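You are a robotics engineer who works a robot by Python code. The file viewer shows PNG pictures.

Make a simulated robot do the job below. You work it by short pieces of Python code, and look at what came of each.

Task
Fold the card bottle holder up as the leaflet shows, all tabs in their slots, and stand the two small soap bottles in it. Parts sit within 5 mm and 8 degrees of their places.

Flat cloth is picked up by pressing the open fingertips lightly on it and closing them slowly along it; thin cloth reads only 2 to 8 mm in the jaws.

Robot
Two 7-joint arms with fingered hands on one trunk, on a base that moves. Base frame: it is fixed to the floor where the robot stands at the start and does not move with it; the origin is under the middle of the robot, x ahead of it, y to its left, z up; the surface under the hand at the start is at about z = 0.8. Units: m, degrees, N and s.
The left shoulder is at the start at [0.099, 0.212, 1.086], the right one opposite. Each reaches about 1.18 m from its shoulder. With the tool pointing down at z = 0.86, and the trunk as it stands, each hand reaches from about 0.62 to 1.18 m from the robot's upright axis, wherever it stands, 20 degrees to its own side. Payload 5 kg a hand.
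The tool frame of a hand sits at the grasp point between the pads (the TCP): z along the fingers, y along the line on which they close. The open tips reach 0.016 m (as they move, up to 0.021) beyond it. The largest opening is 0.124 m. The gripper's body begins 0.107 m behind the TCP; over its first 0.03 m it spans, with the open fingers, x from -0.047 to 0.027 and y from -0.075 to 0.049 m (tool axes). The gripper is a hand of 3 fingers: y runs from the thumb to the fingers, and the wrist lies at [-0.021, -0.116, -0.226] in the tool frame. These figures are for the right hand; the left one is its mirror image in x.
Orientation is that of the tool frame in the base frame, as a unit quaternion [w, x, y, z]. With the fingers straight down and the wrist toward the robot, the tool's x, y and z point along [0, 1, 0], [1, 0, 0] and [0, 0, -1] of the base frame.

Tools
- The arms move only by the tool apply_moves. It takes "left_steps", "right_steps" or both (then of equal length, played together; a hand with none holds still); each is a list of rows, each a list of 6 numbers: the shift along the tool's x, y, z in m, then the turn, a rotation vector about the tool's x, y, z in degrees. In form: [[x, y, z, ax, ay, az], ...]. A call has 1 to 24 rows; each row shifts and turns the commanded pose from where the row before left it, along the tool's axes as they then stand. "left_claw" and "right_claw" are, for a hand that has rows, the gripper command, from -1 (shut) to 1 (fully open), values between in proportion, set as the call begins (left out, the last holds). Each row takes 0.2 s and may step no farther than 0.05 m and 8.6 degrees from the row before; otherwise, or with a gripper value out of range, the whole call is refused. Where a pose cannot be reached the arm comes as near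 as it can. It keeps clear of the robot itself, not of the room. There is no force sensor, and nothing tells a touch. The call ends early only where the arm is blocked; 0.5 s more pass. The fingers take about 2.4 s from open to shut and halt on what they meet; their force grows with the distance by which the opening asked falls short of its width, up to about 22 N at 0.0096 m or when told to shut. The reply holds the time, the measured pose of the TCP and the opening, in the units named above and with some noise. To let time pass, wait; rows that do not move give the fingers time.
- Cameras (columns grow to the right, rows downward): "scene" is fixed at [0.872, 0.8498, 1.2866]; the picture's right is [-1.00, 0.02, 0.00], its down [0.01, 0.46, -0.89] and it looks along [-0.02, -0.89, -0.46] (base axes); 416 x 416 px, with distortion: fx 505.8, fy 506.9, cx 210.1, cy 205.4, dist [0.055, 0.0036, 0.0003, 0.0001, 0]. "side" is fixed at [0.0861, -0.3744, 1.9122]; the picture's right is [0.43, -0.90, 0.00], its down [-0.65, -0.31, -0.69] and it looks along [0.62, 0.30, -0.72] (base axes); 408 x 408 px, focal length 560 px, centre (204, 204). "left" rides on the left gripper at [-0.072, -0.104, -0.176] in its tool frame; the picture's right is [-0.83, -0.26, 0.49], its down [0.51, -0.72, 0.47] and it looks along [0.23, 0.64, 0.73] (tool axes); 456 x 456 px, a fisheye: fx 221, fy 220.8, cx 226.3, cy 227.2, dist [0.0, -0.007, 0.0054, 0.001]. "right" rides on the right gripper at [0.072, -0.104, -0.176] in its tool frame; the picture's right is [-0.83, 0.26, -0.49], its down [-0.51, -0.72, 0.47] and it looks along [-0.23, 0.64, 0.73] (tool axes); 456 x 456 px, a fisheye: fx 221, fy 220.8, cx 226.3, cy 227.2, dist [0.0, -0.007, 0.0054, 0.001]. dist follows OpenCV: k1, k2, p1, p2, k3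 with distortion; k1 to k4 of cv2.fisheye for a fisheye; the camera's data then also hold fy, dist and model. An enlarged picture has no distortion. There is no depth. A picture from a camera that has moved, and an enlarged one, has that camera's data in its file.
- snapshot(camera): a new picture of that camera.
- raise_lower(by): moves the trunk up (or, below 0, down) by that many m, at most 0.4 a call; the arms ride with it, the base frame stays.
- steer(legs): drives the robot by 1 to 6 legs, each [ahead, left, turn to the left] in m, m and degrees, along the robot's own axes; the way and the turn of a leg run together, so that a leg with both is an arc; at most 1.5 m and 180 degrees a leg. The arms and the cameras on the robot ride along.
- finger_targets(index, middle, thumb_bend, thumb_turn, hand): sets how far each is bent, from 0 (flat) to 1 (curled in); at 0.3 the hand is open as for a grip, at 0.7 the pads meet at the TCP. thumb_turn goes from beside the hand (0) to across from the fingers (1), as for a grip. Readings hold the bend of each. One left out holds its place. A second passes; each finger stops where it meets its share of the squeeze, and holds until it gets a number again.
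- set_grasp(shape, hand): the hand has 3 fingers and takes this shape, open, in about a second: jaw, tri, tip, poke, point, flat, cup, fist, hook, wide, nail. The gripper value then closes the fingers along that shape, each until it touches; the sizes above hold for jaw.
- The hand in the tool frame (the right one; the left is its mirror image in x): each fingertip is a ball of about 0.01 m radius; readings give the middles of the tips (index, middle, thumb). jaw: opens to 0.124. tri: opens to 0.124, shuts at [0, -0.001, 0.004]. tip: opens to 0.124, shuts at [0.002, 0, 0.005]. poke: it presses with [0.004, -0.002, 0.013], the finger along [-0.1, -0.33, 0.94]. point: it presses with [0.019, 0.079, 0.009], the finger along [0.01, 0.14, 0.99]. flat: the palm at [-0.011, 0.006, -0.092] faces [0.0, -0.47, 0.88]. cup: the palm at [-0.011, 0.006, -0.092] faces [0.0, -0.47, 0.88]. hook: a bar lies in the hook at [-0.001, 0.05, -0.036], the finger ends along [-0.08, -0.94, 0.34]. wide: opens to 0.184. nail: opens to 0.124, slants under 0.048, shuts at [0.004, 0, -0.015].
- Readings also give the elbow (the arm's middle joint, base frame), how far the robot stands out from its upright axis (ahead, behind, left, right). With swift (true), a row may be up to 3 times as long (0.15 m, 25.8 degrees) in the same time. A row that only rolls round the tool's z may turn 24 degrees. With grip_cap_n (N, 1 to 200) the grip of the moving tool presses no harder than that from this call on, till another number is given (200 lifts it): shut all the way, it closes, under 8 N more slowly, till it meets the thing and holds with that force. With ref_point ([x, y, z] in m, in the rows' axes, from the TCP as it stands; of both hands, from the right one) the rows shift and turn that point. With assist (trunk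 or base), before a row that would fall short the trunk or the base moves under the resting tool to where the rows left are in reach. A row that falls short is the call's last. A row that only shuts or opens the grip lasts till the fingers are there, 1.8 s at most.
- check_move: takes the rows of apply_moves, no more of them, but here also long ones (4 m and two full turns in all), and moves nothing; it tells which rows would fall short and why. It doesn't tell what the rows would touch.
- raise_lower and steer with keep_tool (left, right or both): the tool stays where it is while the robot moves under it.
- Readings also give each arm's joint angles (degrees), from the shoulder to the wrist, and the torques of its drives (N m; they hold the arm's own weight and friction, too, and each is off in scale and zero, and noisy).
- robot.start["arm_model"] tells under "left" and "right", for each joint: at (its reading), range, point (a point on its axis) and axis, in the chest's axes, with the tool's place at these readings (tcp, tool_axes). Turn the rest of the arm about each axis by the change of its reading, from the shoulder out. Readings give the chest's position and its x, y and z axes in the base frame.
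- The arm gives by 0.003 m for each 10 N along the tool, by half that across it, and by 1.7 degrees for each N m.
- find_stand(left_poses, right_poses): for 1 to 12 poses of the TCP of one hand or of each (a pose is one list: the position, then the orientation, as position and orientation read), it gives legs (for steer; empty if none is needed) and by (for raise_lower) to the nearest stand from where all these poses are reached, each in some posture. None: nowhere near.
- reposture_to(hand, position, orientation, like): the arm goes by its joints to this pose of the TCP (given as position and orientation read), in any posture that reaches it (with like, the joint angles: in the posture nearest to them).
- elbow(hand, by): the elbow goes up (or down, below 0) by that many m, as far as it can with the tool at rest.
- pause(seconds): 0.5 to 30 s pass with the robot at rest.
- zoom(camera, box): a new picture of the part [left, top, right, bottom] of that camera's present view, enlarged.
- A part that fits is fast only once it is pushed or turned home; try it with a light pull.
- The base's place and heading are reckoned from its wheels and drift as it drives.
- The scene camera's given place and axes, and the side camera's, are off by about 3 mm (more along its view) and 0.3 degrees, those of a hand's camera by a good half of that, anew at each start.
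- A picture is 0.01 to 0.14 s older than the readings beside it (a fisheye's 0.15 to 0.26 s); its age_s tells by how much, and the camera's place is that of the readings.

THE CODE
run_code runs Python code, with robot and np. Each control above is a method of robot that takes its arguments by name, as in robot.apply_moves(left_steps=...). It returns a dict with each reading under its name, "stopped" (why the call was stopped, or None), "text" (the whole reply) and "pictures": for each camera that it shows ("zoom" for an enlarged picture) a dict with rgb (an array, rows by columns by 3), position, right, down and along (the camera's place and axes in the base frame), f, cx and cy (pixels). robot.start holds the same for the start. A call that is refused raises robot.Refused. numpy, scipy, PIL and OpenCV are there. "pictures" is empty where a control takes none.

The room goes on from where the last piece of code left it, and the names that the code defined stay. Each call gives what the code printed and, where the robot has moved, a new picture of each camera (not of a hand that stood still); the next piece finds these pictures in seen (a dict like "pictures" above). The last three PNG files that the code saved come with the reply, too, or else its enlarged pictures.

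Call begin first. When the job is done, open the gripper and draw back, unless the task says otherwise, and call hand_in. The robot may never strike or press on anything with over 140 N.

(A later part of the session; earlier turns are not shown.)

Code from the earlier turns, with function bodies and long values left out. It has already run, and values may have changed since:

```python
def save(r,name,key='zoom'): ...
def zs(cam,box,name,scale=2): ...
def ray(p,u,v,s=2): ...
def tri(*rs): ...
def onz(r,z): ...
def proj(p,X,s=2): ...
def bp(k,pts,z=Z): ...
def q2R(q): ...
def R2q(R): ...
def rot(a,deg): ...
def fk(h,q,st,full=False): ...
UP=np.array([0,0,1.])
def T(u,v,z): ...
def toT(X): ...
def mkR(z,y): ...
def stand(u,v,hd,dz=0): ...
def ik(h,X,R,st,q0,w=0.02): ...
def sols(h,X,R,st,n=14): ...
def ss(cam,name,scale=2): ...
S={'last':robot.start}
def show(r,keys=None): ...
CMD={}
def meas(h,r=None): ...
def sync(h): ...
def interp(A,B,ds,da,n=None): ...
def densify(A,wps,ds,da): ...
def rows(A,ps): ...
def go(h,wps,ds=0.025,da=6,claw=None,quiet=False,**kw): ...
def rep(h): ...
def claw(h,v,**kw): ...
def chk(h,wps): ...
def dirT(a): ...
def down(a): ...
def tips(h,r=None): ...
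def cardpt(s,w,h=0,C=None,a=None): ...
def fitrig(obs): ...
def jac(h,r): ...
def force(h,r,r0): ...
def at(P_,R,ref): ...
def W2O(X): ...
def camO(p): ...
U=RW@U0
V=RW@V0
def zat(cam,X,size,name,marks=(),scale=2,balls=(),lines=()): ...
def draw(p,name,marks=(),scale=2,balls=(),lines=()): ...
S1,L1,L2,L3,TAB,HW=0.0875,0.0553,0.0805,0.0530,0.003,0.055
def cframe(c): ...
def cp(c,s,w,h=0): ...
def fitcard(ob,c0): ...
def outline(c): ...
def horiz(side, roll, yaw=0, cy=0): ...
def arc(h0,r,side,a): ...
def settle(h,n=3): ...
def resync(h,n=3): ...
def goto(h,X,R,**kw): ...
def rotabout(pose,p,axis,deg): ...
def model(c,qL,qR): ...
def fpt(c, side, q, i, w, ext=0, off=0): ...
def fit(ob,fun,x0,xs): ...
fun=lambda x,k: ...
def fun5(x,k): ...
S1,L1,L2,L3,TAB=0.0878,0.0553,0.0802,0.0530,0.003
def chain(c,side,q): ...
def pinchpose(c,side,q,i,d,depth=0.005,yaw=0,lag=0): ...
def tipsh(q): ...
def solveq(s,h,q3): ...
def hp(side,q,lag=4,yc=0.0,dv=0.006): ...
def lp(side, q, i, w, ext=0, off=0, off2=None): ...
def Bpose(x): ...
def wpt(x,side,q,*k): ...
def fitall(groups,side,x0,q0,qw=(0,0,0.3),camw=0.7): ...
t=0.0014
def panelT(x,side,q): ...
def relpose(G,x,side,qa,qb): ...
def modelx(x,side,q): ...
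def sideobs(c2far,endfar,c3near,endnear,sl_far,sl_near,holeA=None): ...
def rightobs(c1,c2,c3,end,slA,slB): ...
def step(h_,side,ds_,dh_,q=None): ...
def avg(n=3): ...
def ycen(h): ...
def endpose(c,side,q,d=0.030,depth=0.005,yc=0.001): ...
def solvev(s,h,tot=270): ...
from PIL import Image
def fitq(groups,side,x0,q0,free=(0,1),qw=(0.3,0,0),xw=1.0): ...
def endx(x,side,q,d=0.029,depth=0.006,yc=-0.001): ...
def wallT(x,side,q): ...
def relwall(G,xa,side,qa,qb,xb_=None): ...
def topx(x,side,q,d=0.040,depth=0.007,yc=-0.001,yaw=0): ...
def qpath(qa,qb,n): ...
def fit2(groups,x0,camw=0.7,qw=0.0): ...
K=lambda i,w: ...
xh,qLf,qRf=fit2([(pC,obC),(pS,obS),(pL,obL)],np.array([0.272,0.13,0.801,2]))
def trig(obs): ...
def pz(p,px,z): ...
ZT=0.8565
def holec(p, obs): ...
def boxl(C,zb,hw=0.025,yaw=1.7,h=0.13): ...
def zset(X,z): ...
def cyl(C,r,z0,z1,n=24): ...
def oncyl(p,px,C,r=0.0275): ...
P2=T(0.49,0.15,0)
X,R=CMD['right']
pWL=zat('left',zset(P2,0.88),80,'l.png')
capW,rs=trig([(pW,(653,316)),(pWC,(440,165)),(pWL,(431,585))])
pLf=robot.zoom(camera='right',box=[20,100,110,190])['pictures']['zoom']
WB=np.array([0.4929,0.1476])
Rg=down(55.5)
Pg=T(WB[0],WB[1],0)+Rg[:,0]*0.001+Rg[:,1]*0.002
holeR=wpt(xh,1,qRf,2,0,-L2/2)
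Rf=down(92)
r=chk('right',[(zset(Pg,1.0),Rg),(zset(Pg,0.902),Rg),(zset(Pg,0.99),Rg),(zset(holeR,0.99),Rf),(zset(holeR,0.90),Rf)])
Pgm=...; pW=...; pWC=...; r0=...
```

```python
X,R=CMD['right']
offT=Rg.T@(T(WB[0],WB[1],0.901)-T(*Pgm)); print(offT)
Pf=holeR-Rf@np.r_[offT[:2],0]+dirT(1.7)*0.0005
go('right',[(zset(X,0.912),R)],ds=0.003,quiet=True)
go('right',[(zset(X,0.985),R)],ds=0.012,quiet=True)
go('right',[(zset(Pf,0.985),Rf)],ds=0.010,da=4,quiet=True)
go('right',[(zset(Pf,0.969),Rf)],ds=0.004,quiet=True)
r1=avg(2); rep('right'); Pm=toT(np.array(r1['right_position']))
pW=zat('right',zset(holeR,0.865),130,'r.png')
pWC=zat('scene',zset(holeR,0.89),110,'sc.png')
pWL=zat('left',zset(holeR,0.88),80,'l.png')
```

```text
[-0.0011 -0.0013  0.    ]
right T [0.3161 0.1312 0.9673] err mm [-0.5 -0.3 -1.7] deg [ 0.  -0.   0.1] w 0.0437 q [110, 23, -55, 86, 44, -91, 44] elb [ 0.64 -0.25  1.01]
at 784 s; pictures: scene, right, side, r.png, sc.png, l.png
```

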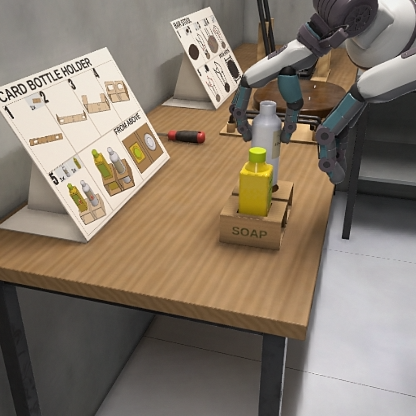

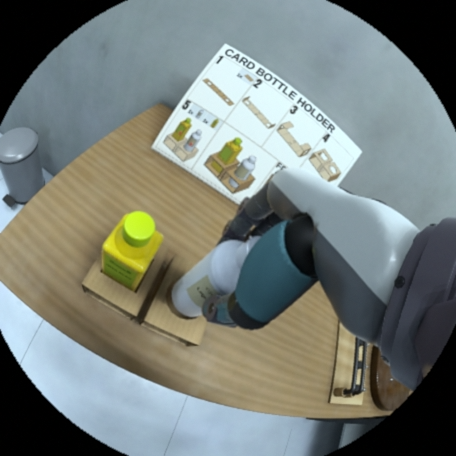

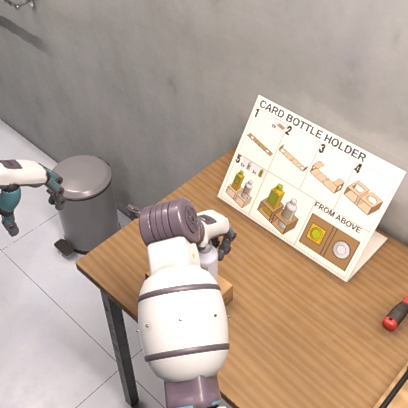

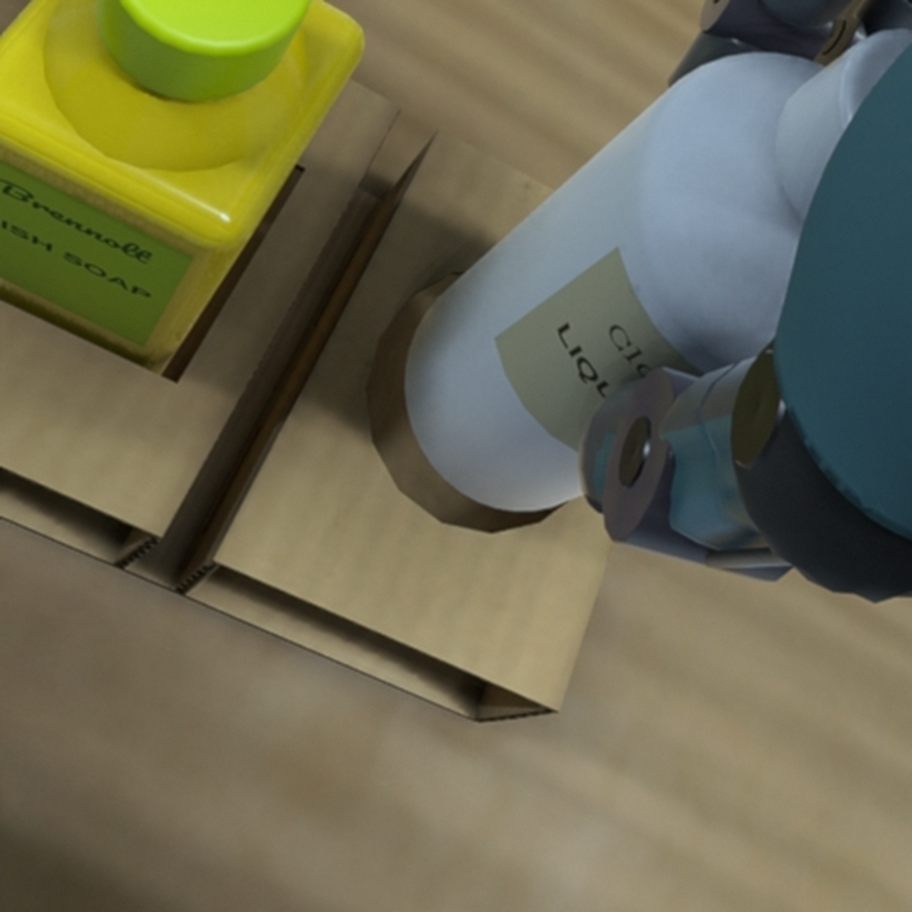

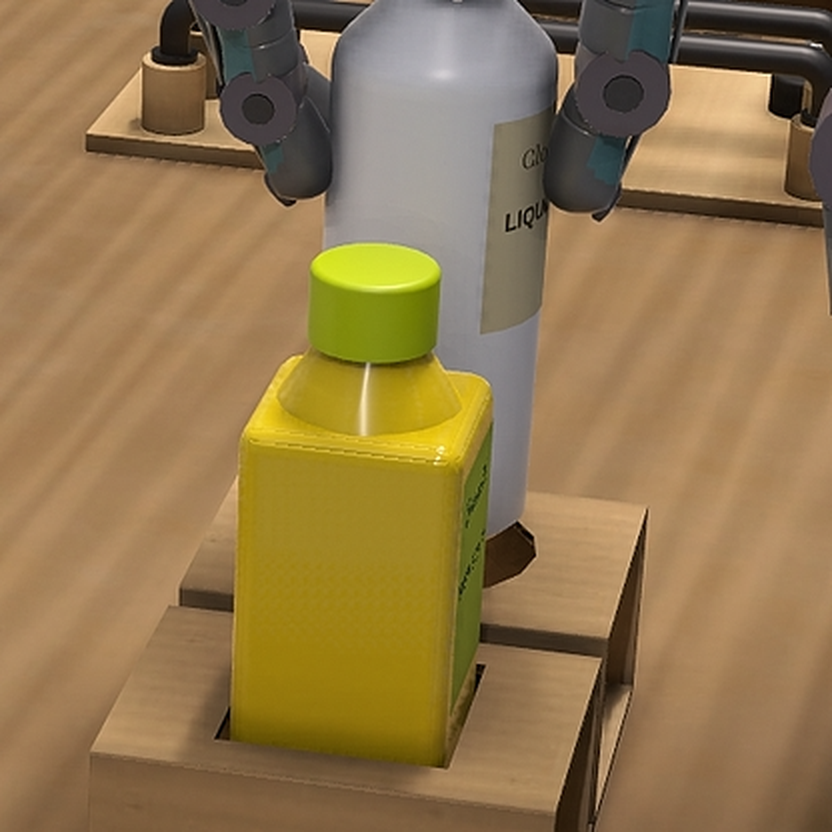

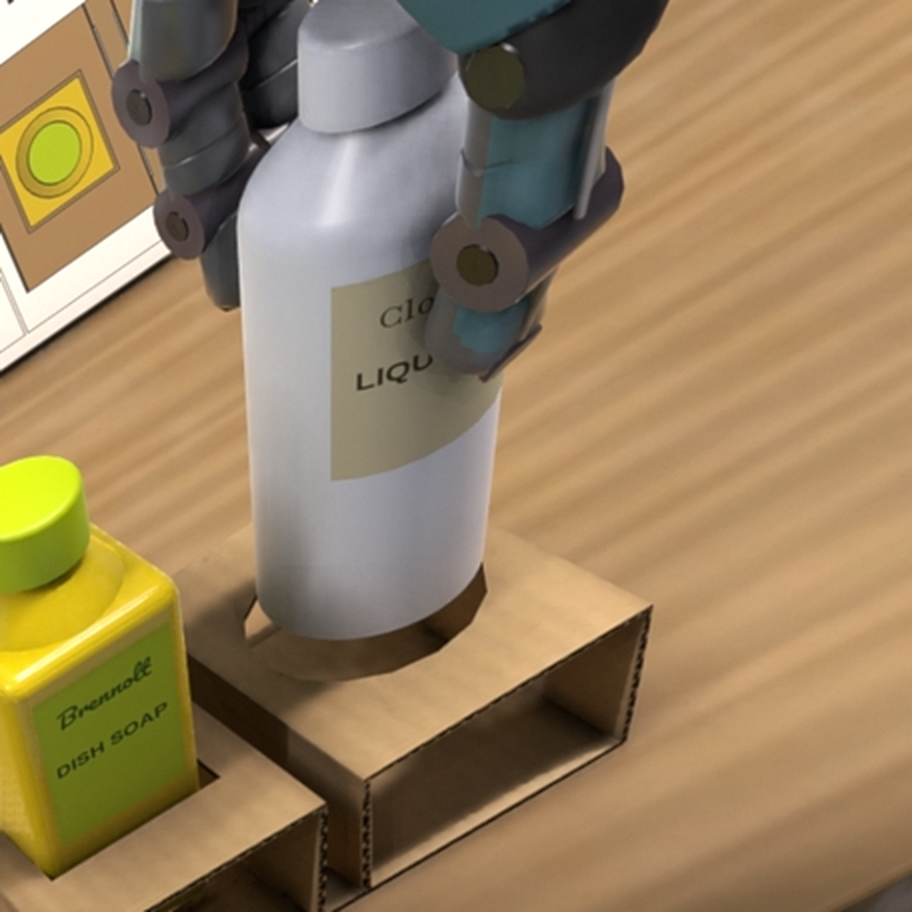

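```python
a_=dirT(1.7); b_=dirT(91.7)
zb=0.7995+(Pm[2]-0.901)
for p,c3n,c2n,nm in[(pW,(213,562),(559,713),'r.png'),(pWC,(611,640),(648,507),'sc.png'),(pWL,(366,781),(654,605),'l.png')]:
    Cn=(pz(p,c3n,ZT)+pz(p,c2n,ZT))/2; C=toT(Cn+b_*HW)[:2]; print(C.round(4))
    draw(p,nm,lines=cyl(C,0.0305,ZT,ZT)+cyl(C,0.0275,zb+0.0015,zb+0.118))
```

```text
[0.3161 0.127 ]
[0.3124 0.1285]
[0.3123 0.1266]
at 784 s; pictures: r.png, sc.png, l.png
```

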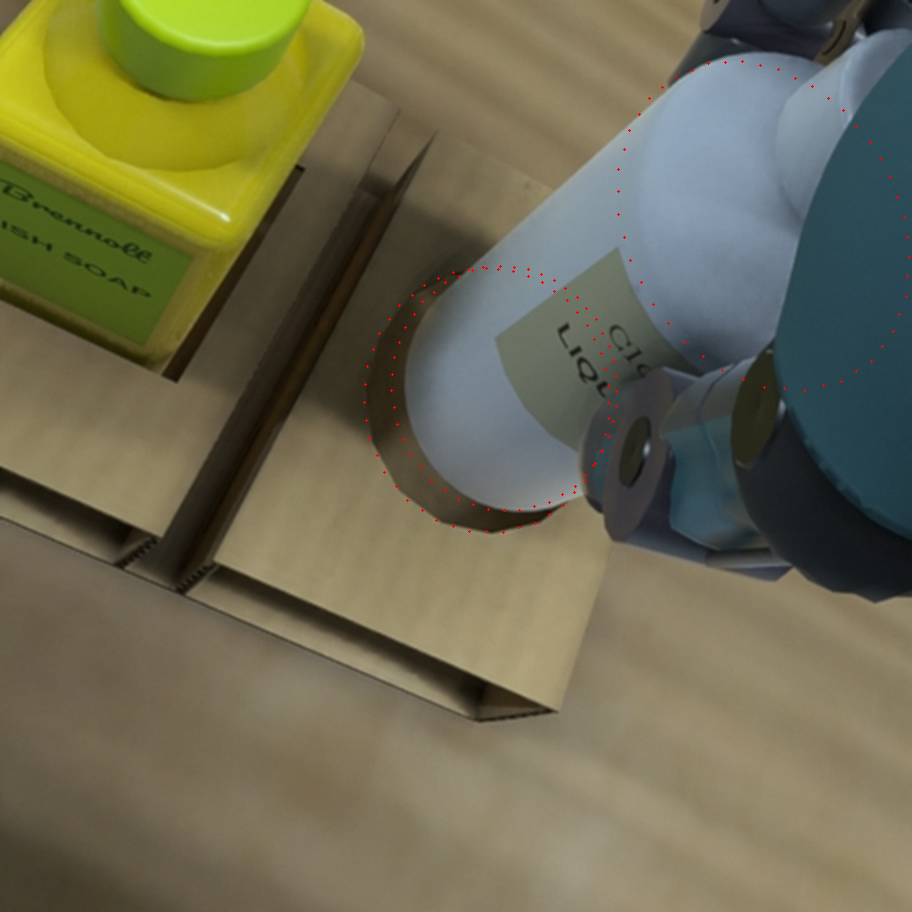

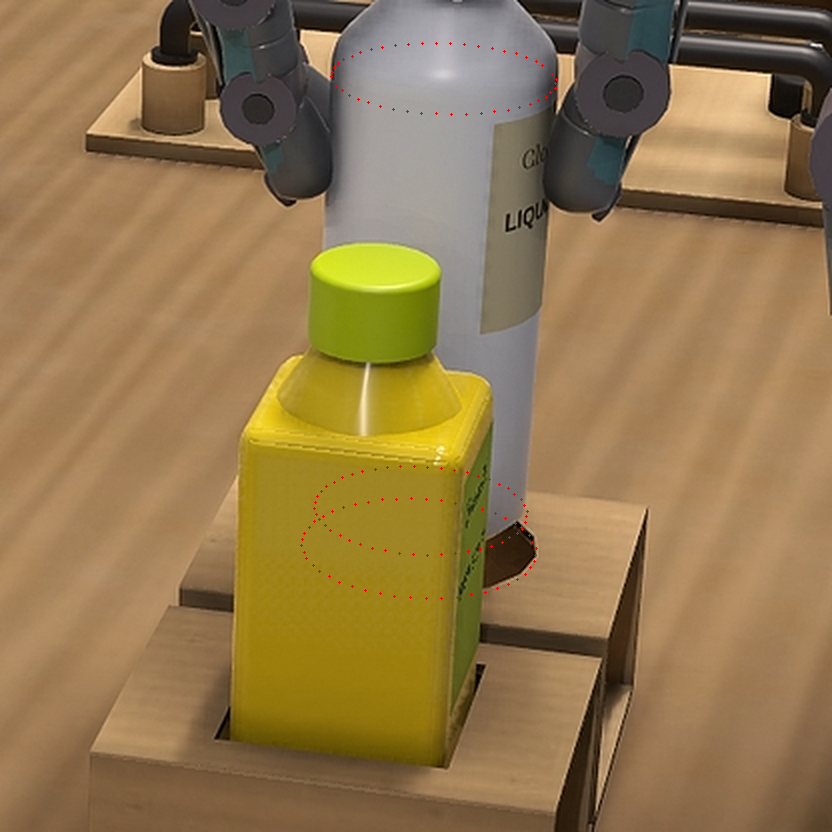

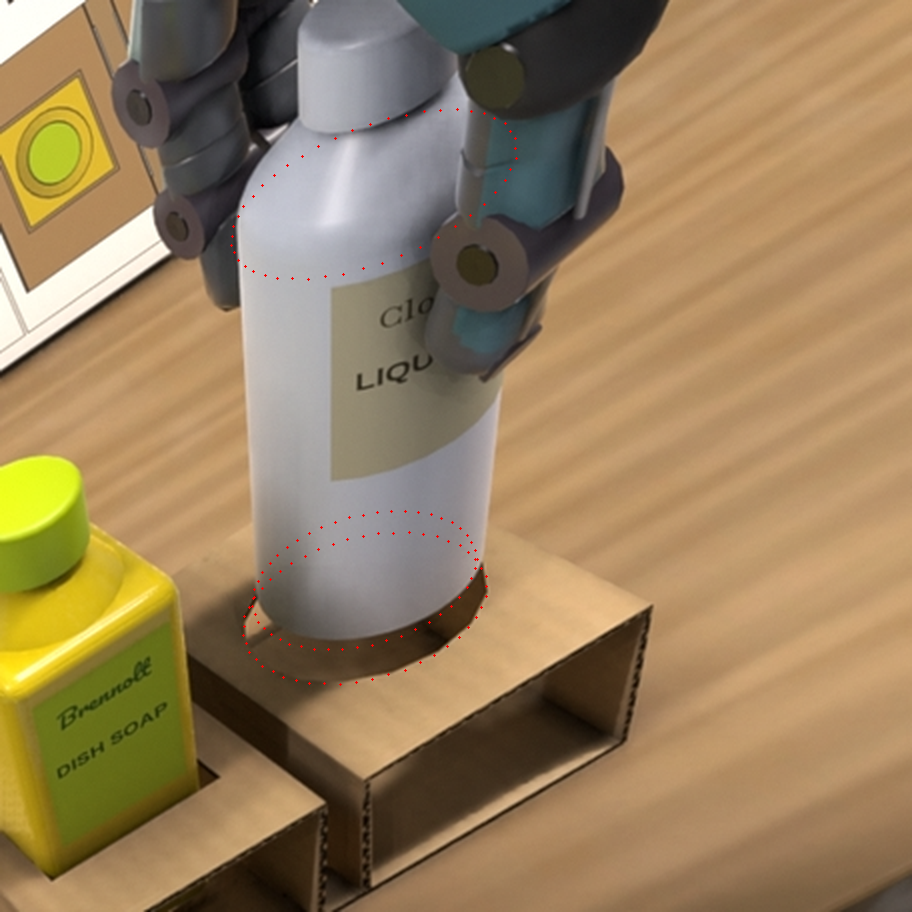

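```python
X,R=CMD['right']
X=X-U*0.0012-V*0.0003
go('right',[(X,R)],ds=0.001,quiet=True)
r0=avg(2)
go('right',[(zset(X,0.952),R)],ds=0.002)
r1=avg(2); print(force('right',r1,r0))
pW=zat('right',zset(holeR,0.865),130,'r.png')
pWC=zat('scene',zset(holeR,0.87),110,'sc.png')
pWL=zat('left',zset(holeR,0.87),80,'l.png')
```

```text
right T [0.3161 0.1306 0.9509] err mm [ 0.7 -0.6 -1.1] deg [-0.1  0.1  0.1] w 0.0437 q [109, 23, -56, 86, 43, -90, 45] elb [ 0.64 -0.25  1.  ]
[ 0.8 -0.7 -0.1]
at 789 s; pictures: scene, right, side, r.png, sc.png, l.png
```

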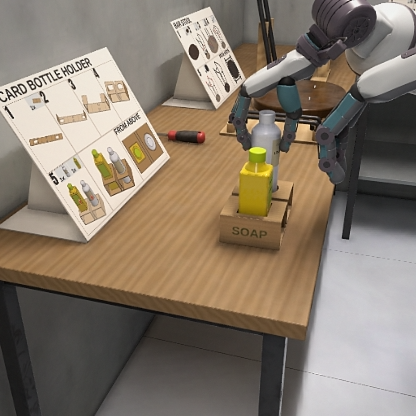

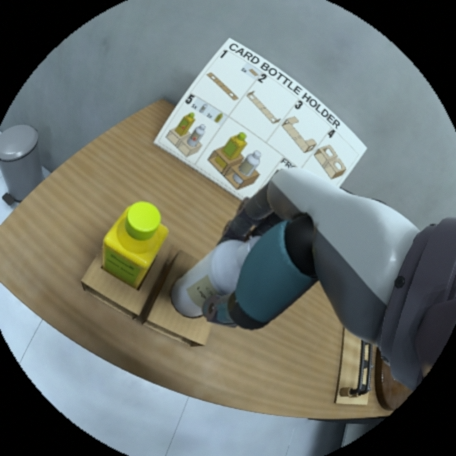

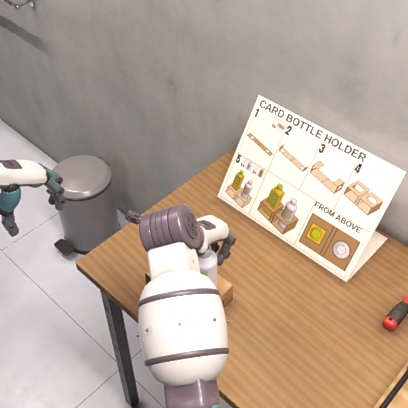

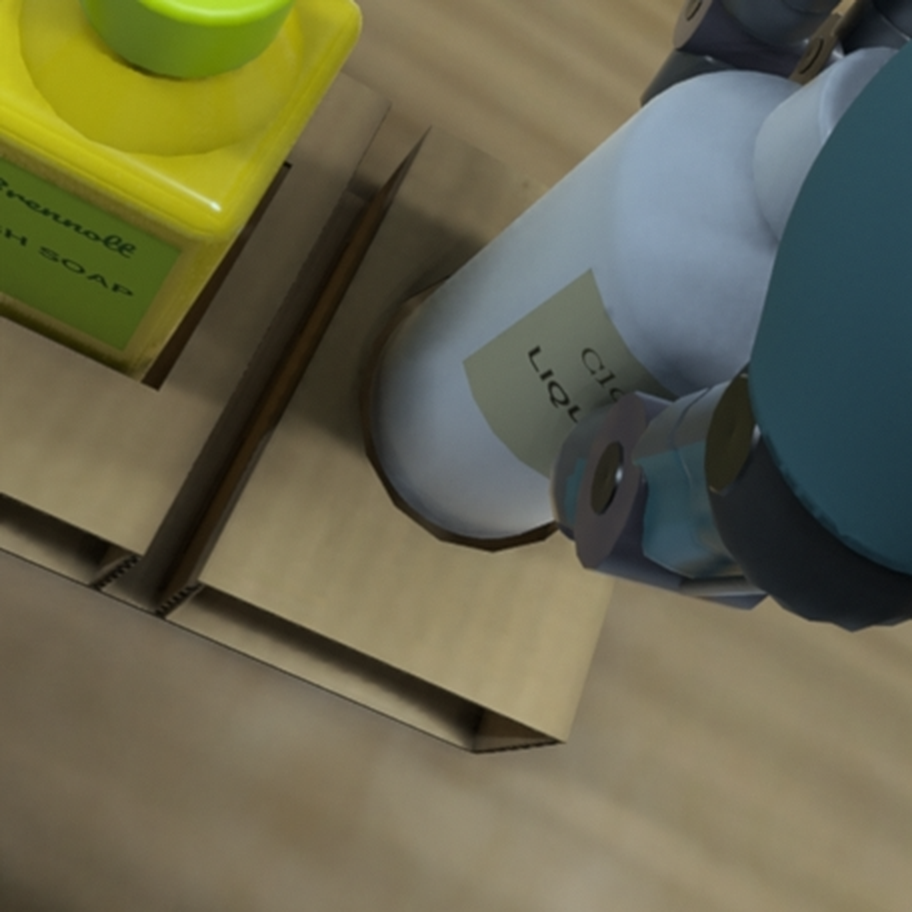

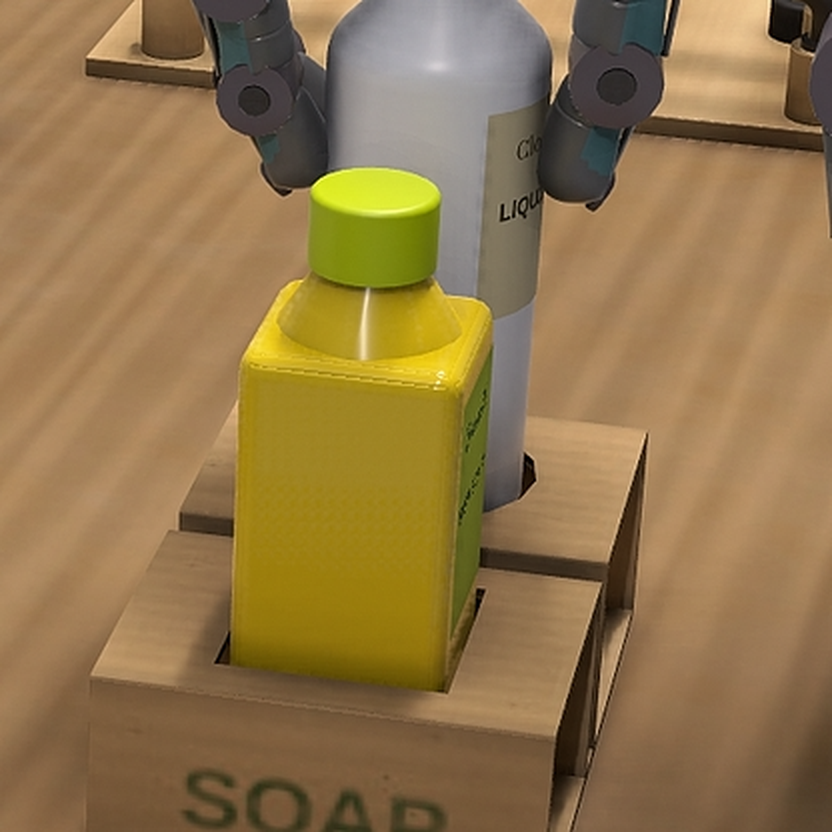

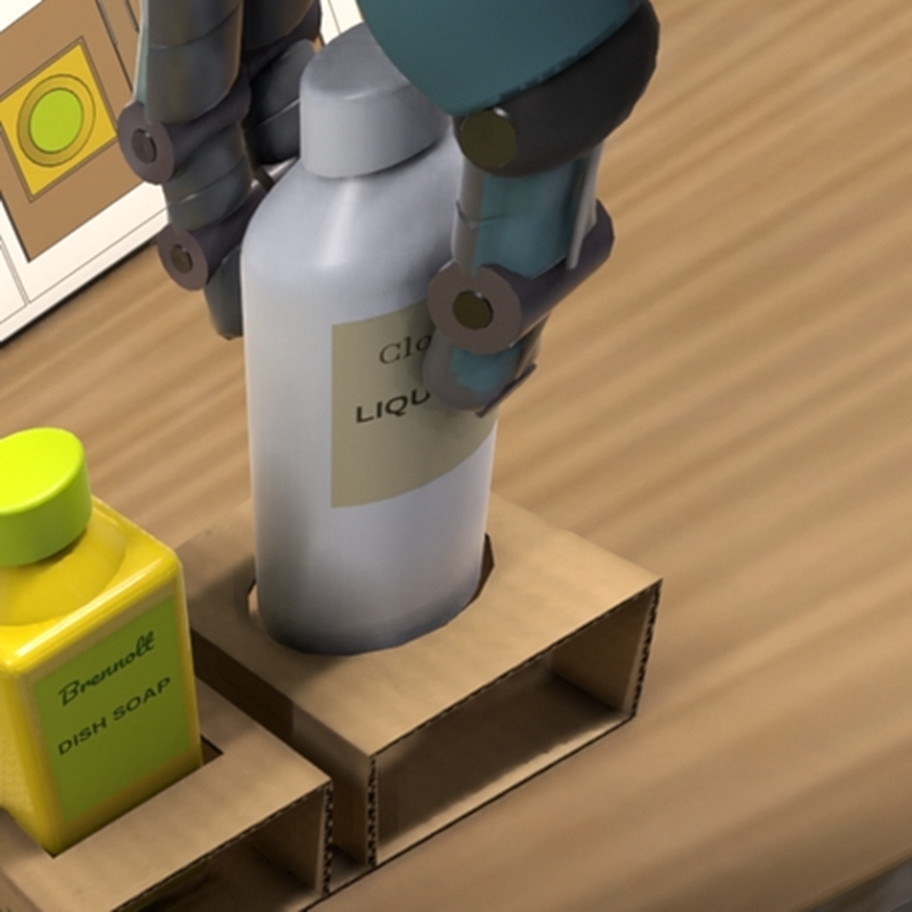

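```python
go('right',[(zset(X,0.911),R)],ds=0.003)
r0=avg(3)
for z in (0.908,0.9065,0.905,0.9038,0.9026,0.9014):
    go('right',[(zset(X,z),R)],ds=0.001,quiet=True)
    r1=avg(2); F=force('right',r1,r0); print(z,F,toT(np.array(r1['right_position'])).round(4))
    if F[2]>2.8: break
pW=zat('right',zset(holeR,0.86),160,'r.png')
pWL=zat('left',zset(holeR,0.85),80,'l.png')
```

```text
right T [0.3152 0.1305 0.9091] err mm [-0.1 -0.7 -1.9] deg [0.  0.2 0.1] w 0.0437 q [106, 24, -56, 86, 41, -88, 45] elb [ 0.65 -0.26  0.97]
0.908 [-0.2  1.3  0.2] [0.3143 0.1318 0.9076]
0.9065 [ 0.4 -0.5  0.3] [0.3141 0.1302 0.9053]
0.905 [ 0.3 -0.4  0.2] [0.3153 0.1305 0.9036]
0.9038 [-0.1  0.7  2.3] [0.3152 0.1306 0.9035]
0.9026 [-0.2  0.7  5.1] [0.3157 0.1296 0.9024]
at 802 s; pictures: scene, right, side, r.png, l.png
```

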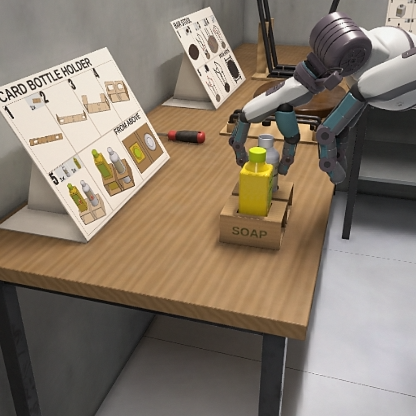

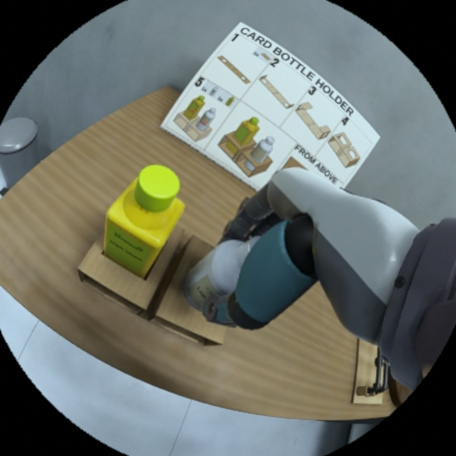

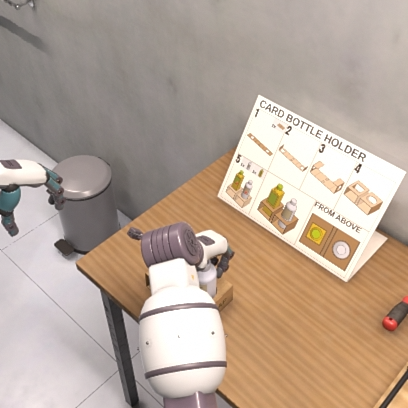

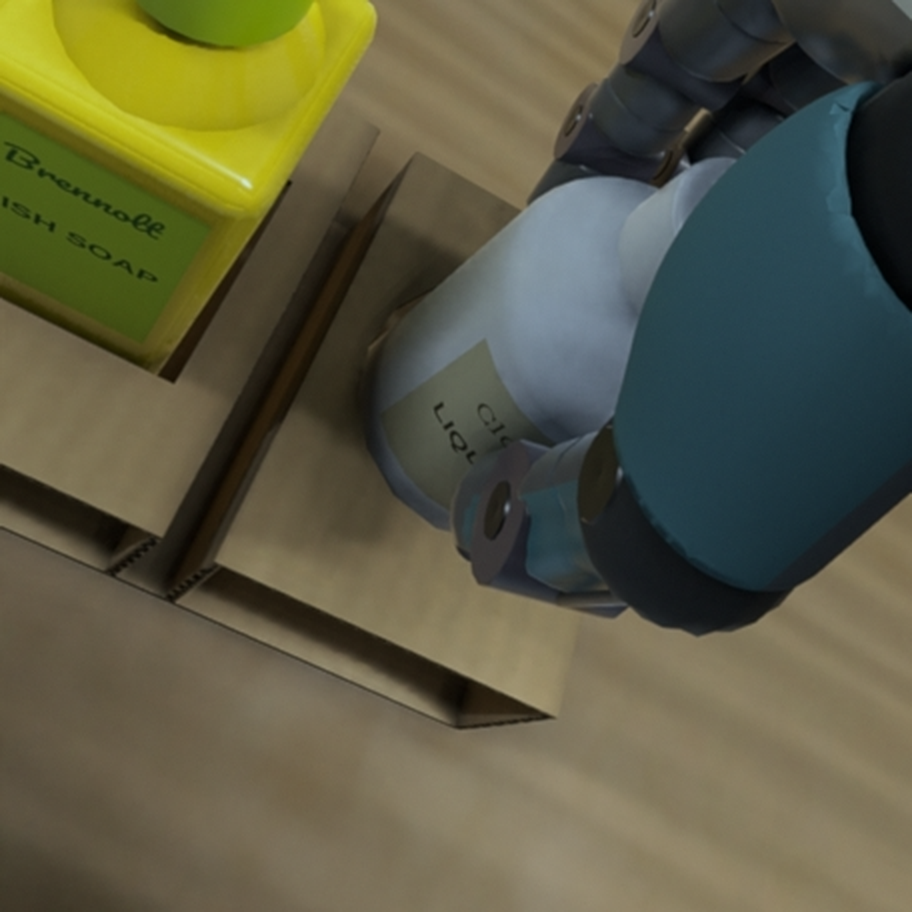

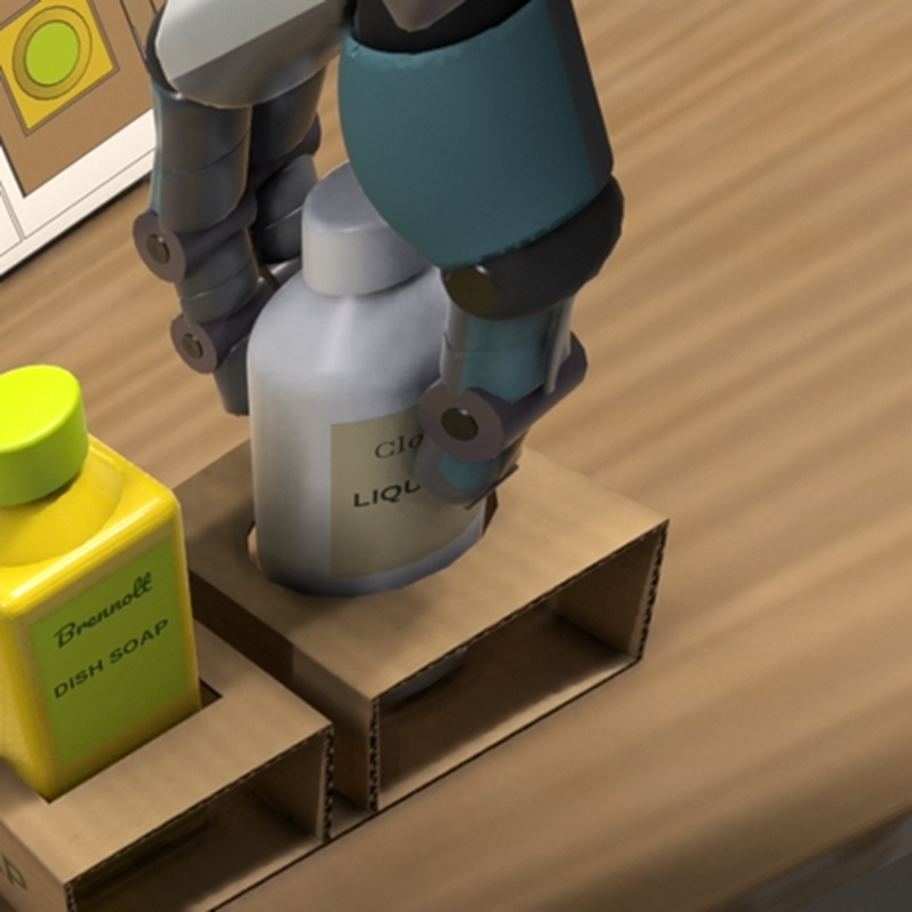

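```python
claw('right',-1,grip_cap_n=4)
claw('right',-0.15,grip_cap_n=200); claw('right',0.0); claw('right',0.5)
X,R=CMD['right']
go('right',[(zset(X,1.02),R)],ds=0.012,quiet=True)
wp=[(T(0.42,0.03,1.04),down(92)),(T(0.50,-0.08,1.0),down(100))]
r=chk('right',wp)
if 'every row is in reach' in r['text']: go('right',wp,ds=0.025)
S['last']=robot.pause(seconds=3)
Cm=T(0.2706,0.129,0.87)
pC=zat('scene',Cm,130,'sc.png')
pS=zat('side',Cm,130,'s.png')
pR=zat('right',Cm,130,'r.png')
```

```text
right w 0.0446 [0.56, 0.57, 0.55, 1.0] [[0.0079, 0.031, 0.0049], [-0.0161, 0.0305, 0.0048], [0.0008, -0.0385, 0.0042]] None
right w 0.0535 [0.53, 0.54, 0.52, 1.0] [[0.0072, 0.0356, 0.0053], [-0.0158, 0.0337, 0.0056], [0.0004, -0.0417, 0.0034]] None
right w 0.0602 [0.5, 0.5, 0.5, 1.0] [[0.0079, 0.0397, 0.0051], [-0.0147, 0.0401, 0.0049], [0.0, -0.0422, 0.0043]] None
right w 0.0943 [0.4, 0.4, 0.4, 0.99] [[0.0097, 0.056, 0.0052], [-0.0144, 0.0564, 0.0058], [0.0002, -0.0564, 0.0043]] None
every row is in reach
right fingertips at the last pose, as now bent (base frame): [[0.545, -0.171, 0.994], [0.541, -0.195, 0.994], [0.431, -0.163, 0.995]]
right T [ 0.4997 -0.0803  0.9992] err mm [-0.3 -0.3 -0.8] deg [0.  0.2 0.2] w 0.0947 q [98, 53, -41, 121, 62, -95, 41] elb [ 0.85 -0.41  1.  ]
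at 814 s; pictures: scene, right, side, sc.png, s.png, r.png
```

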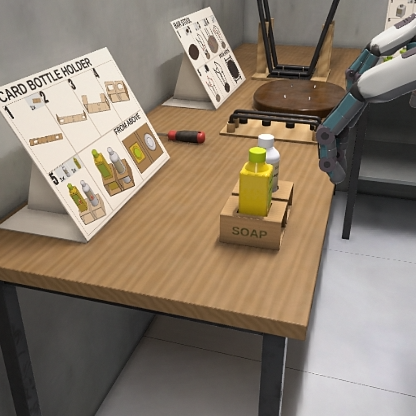

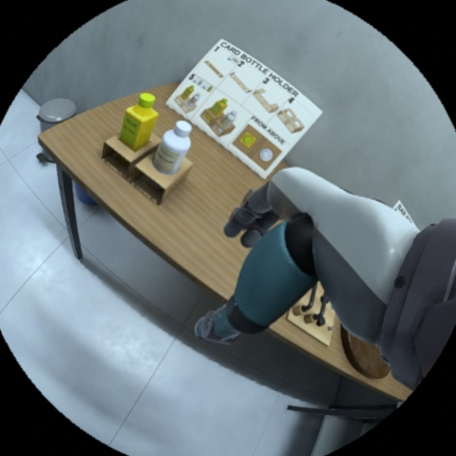

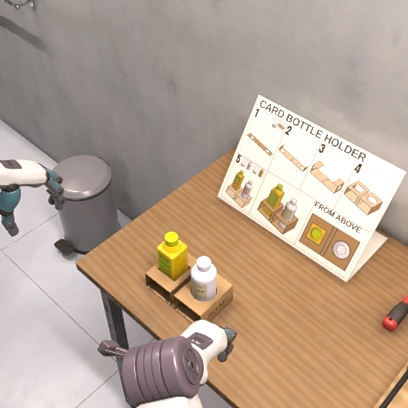

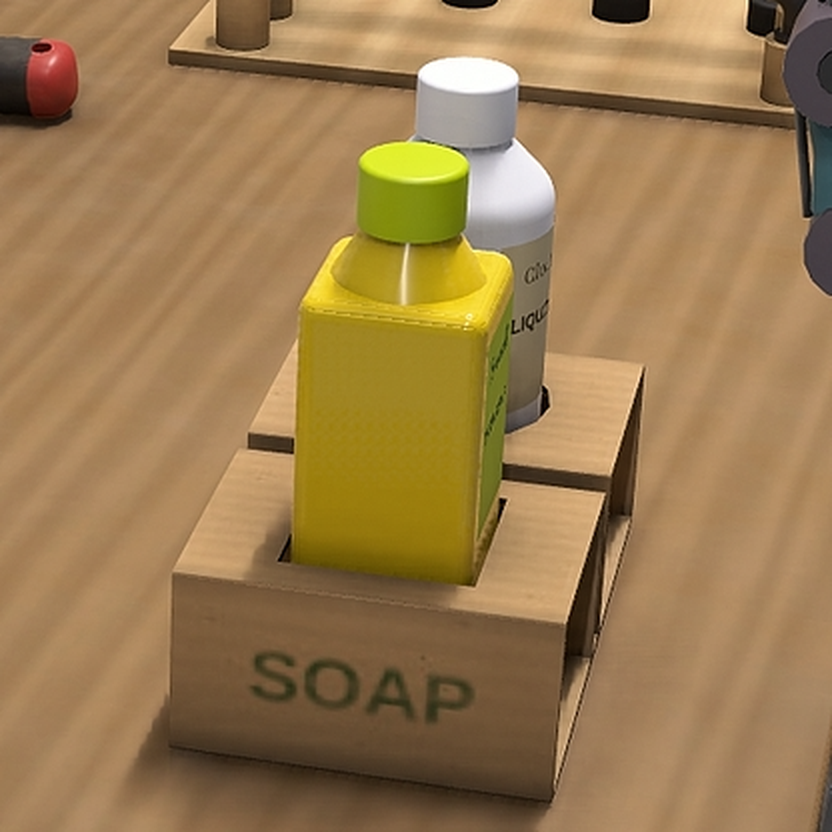

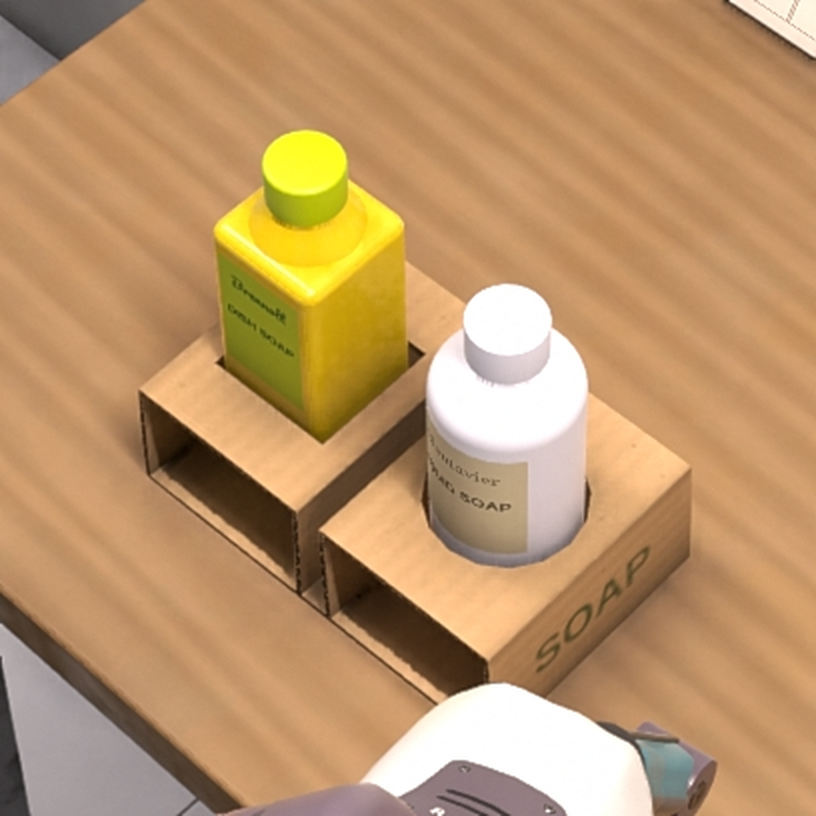

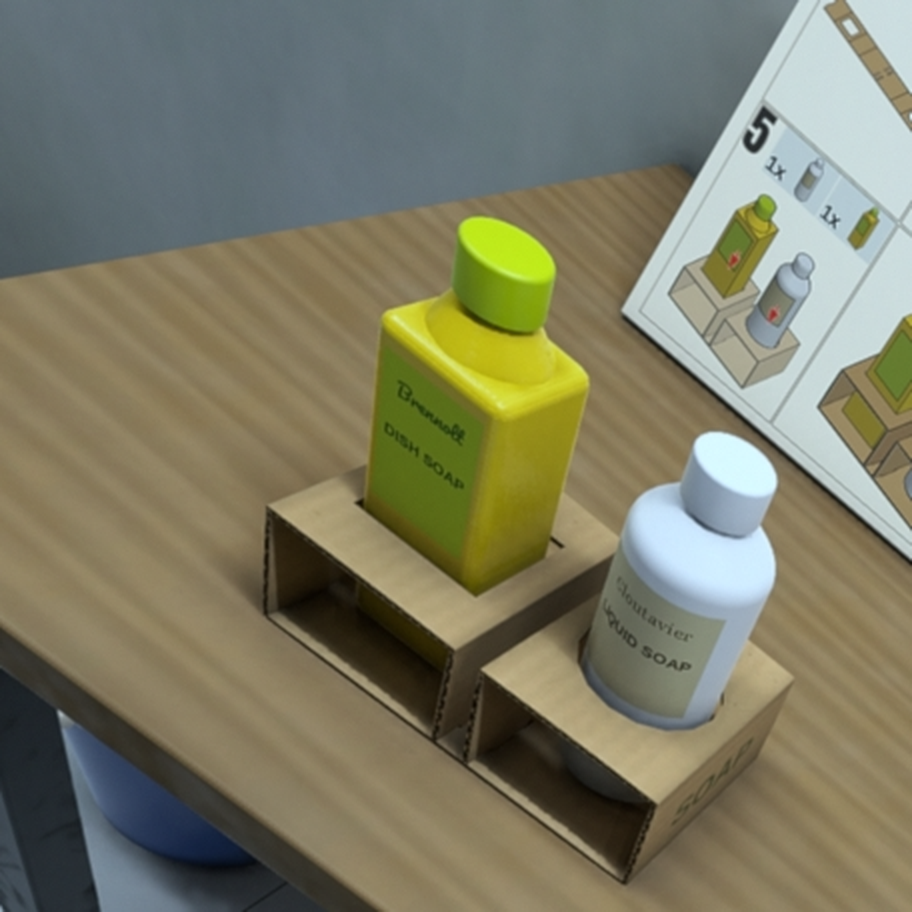

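```python
obC=[((169,746),-1,K(0,1)),((552,799),-1,K(0,-1)),((172,572),-1,K(1,1)),((567,624),-1,K(1,-1)),((240,449),-1,K(2,1)),((607,492),-1,K(2,-1)),((248,432),1,K(2,1)),((611,477),1,K(2,-1)),((645,365),1,K(1,-1))]
obS=[((149,475),-1,K(0,-1)),((139,389),-1,K(1,-1)),((297,512),-1,K(2,-1)),((300,592),-1,(3,-HW,0,t)),((320,531),1,K(2,-1)),((325,612),1,(3,-HW,0,t)),((487,660),1,K(1,-1)),((691,466),1,K(1,1)),((689,555),1,K(0,1))]
obR=[((264,615),-1,K(0,-1)),((267,505),-1,K(1,-1)),((454,651),-1,K(2,-1)),((436,739),-1,(3,-HW,0,t)),((480,669),1,K(2,-1)),((465,760),1,(3,-HW,0,t)),((656,806),1,K(1,-1)),((624,883),1,K(0,-1)),((794,680),1,K(1,1))]
xf,qLf,qRf=fit2([(pC,obC),(pS,obS),(pR,obR)],xh)
o,Rb=Bpose(xf)
cY,rs=trig([(pC,(414,162)),(pS,(305,163)),(pR,(506,252))]); print('yellow cap in holder frame mm',((Rb.T@(cY-o))*1000).round(1),rs)
cWt,rs=trig([(pC,(469,76)),(pS,(507,319)),(pR,(735,466))]); print('white cap in holder frame mm',((Rb.T@(cWt-o))*1000).round(1),rs)
for p,cpx,pts in[(pS,(507,319),[(528,463),(527,552)]),(pR,(735,466),[(726,620),(682,717)])]:
    a,d=ray(p,*cpx); C=toT(a+d*((cWt-a)@d))[:2]; print('label right edge',[oncyl(p,px,C) for px in pts])
A,_=trig([(pS,(220,248)),(pR,(383,338))]); B,_=trig([(pS,(301,311)),(pR,(484,419))]); d=toT(B)-toT(A); print('yellow yaw',np.degrees(np.arctan2(d[1],d[0])).round(1))
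robot.pause(seconds=30); S['last']=robot.pause(seconds=30)
pR2=zat('right',wpt(xf,1,qRf,-1,-HW,0,-0.02),76,'r.png')
pL2=zat('left',Cm,110,'l.png')
now=[robot.snapshot(camera=c)['pictures'][c]['rgb'] for c in('scene','side')]
st=[robot.start['pictures'][c]['rgb'] for c in('scene','side')]
im=Image.new('RGB',(832,832))
for i,(a,b) in enumerate(zip(st,now)):
    im.paste(Image.fromarray(np.asarray(a).astype(np.uint8)),(0,416*i)); im.paste(Image.fromarray(np.asarray(b).astype(np.uint8)),(416,416*i))
im.save('cmp.png')
```

```text
base [0.2717 0.1297 0.7984] 1.4 qL [91.1 89.4 91.8] [ 8.8 -2.9] qR [91.5 89.  91.2] [ 7.8 -2.8] camoff [ 1.5  0.3 -0.1 -1.8 -1.3 -1.2  0.2  1.1  1.4]
res [0.8 1.3 0.2 0.6 0.3 0.3 0.3 0.3 1.  0.5 0.7 0.  0.5 1.  0.9 0.4 0.3 1.1 0.3 0.4 0.8 0.6 0.1 1.1 1.2 1.1 0.7]
yellow cap in holder frame mm [-48.3  -1.5 169. ] [1.1, 2.4, 1.9]
white cap in holder frame mm [ 46.4  -0.7 161.1] [1.2, 2.6, 1.8]
label right edge [(328.7, 0.9149), (328.4, 0.8612)]
label right edge [(329.7, 0.9141), (329.6, 0.8597)]
yellow yaw -1.1
at 874 s; pictures: scene, side, r.png, l.png, cmp.png
```

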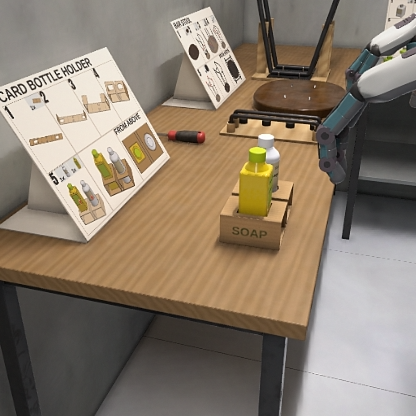

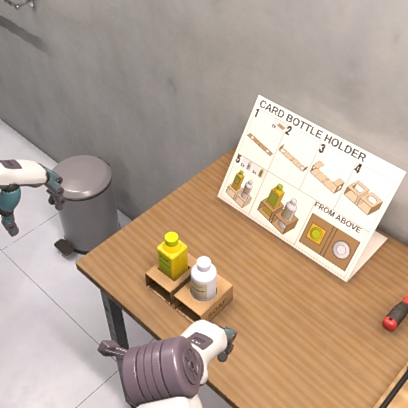

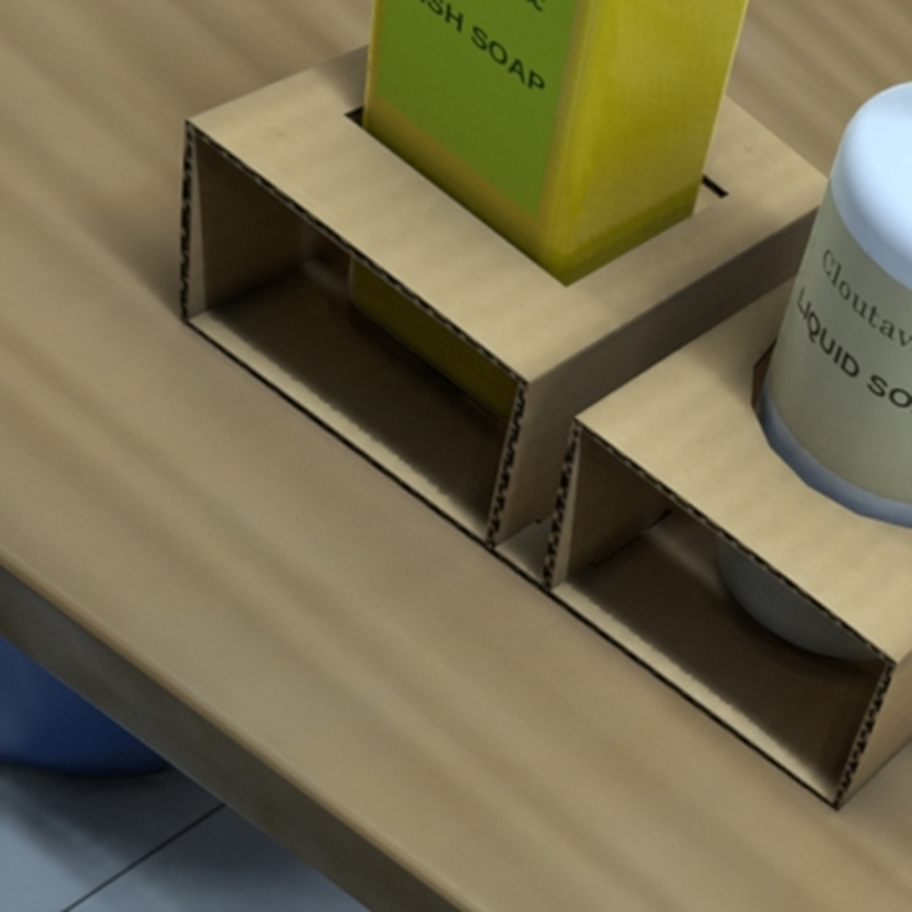

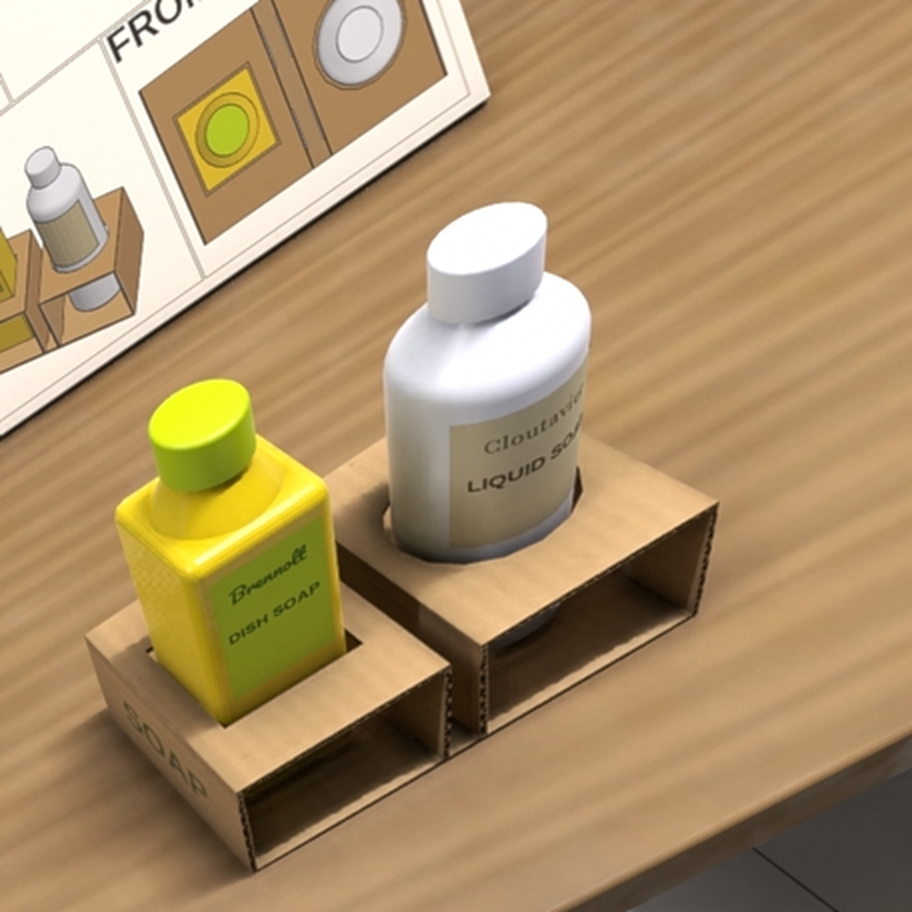

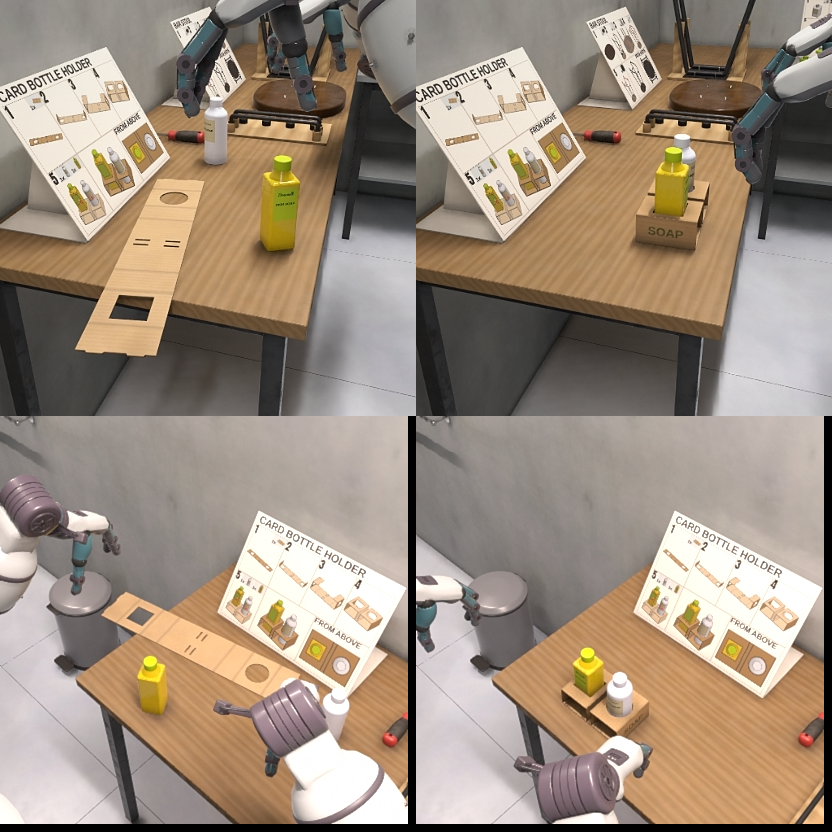

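```python
claw('left',1.0); claw('right',1.0)
S['last']=robot.pause(seconds=1); rep('left'); rep('right')
pS=zat('side',Cm,130,'s.png')
```

```text
left w 0.1164 [0.3, 0.3, 0.33, 0.97] [[-0.009, 0.0702, 0.0034], [0.0155, 0.0718, 0.0047], [-0.0001, -0.0727, 0.0011]] None
right w 0.1161 [0.31, 0.3, 0.34, 0.98] [[0.009, 0.069, 0.0051], [-0.0148, 0.0718, 0.0043], [0.0001, -0.0722, 0.0021]] None
left T [ 0.0193 -0.071   1.0412] err mm [-0.7 -1.   1.2] deg [0.  0.  0.4] w 0.1164 q [107, 55, -45, 119, 63, -99, 50] elb [-0.32 -0.39  1.04]
right T [ 0.4999 -0.08    0.9987] err mm [-0.1  0.  -1.3] deg [0.2 0.3 0.2] w 0.1161 q [98, 53, -41, 121, 62, -95, 41] elb [ 0.85 -0.41  1.  ]
at 886 s; pictures: scene, right, left, side, s.png
```

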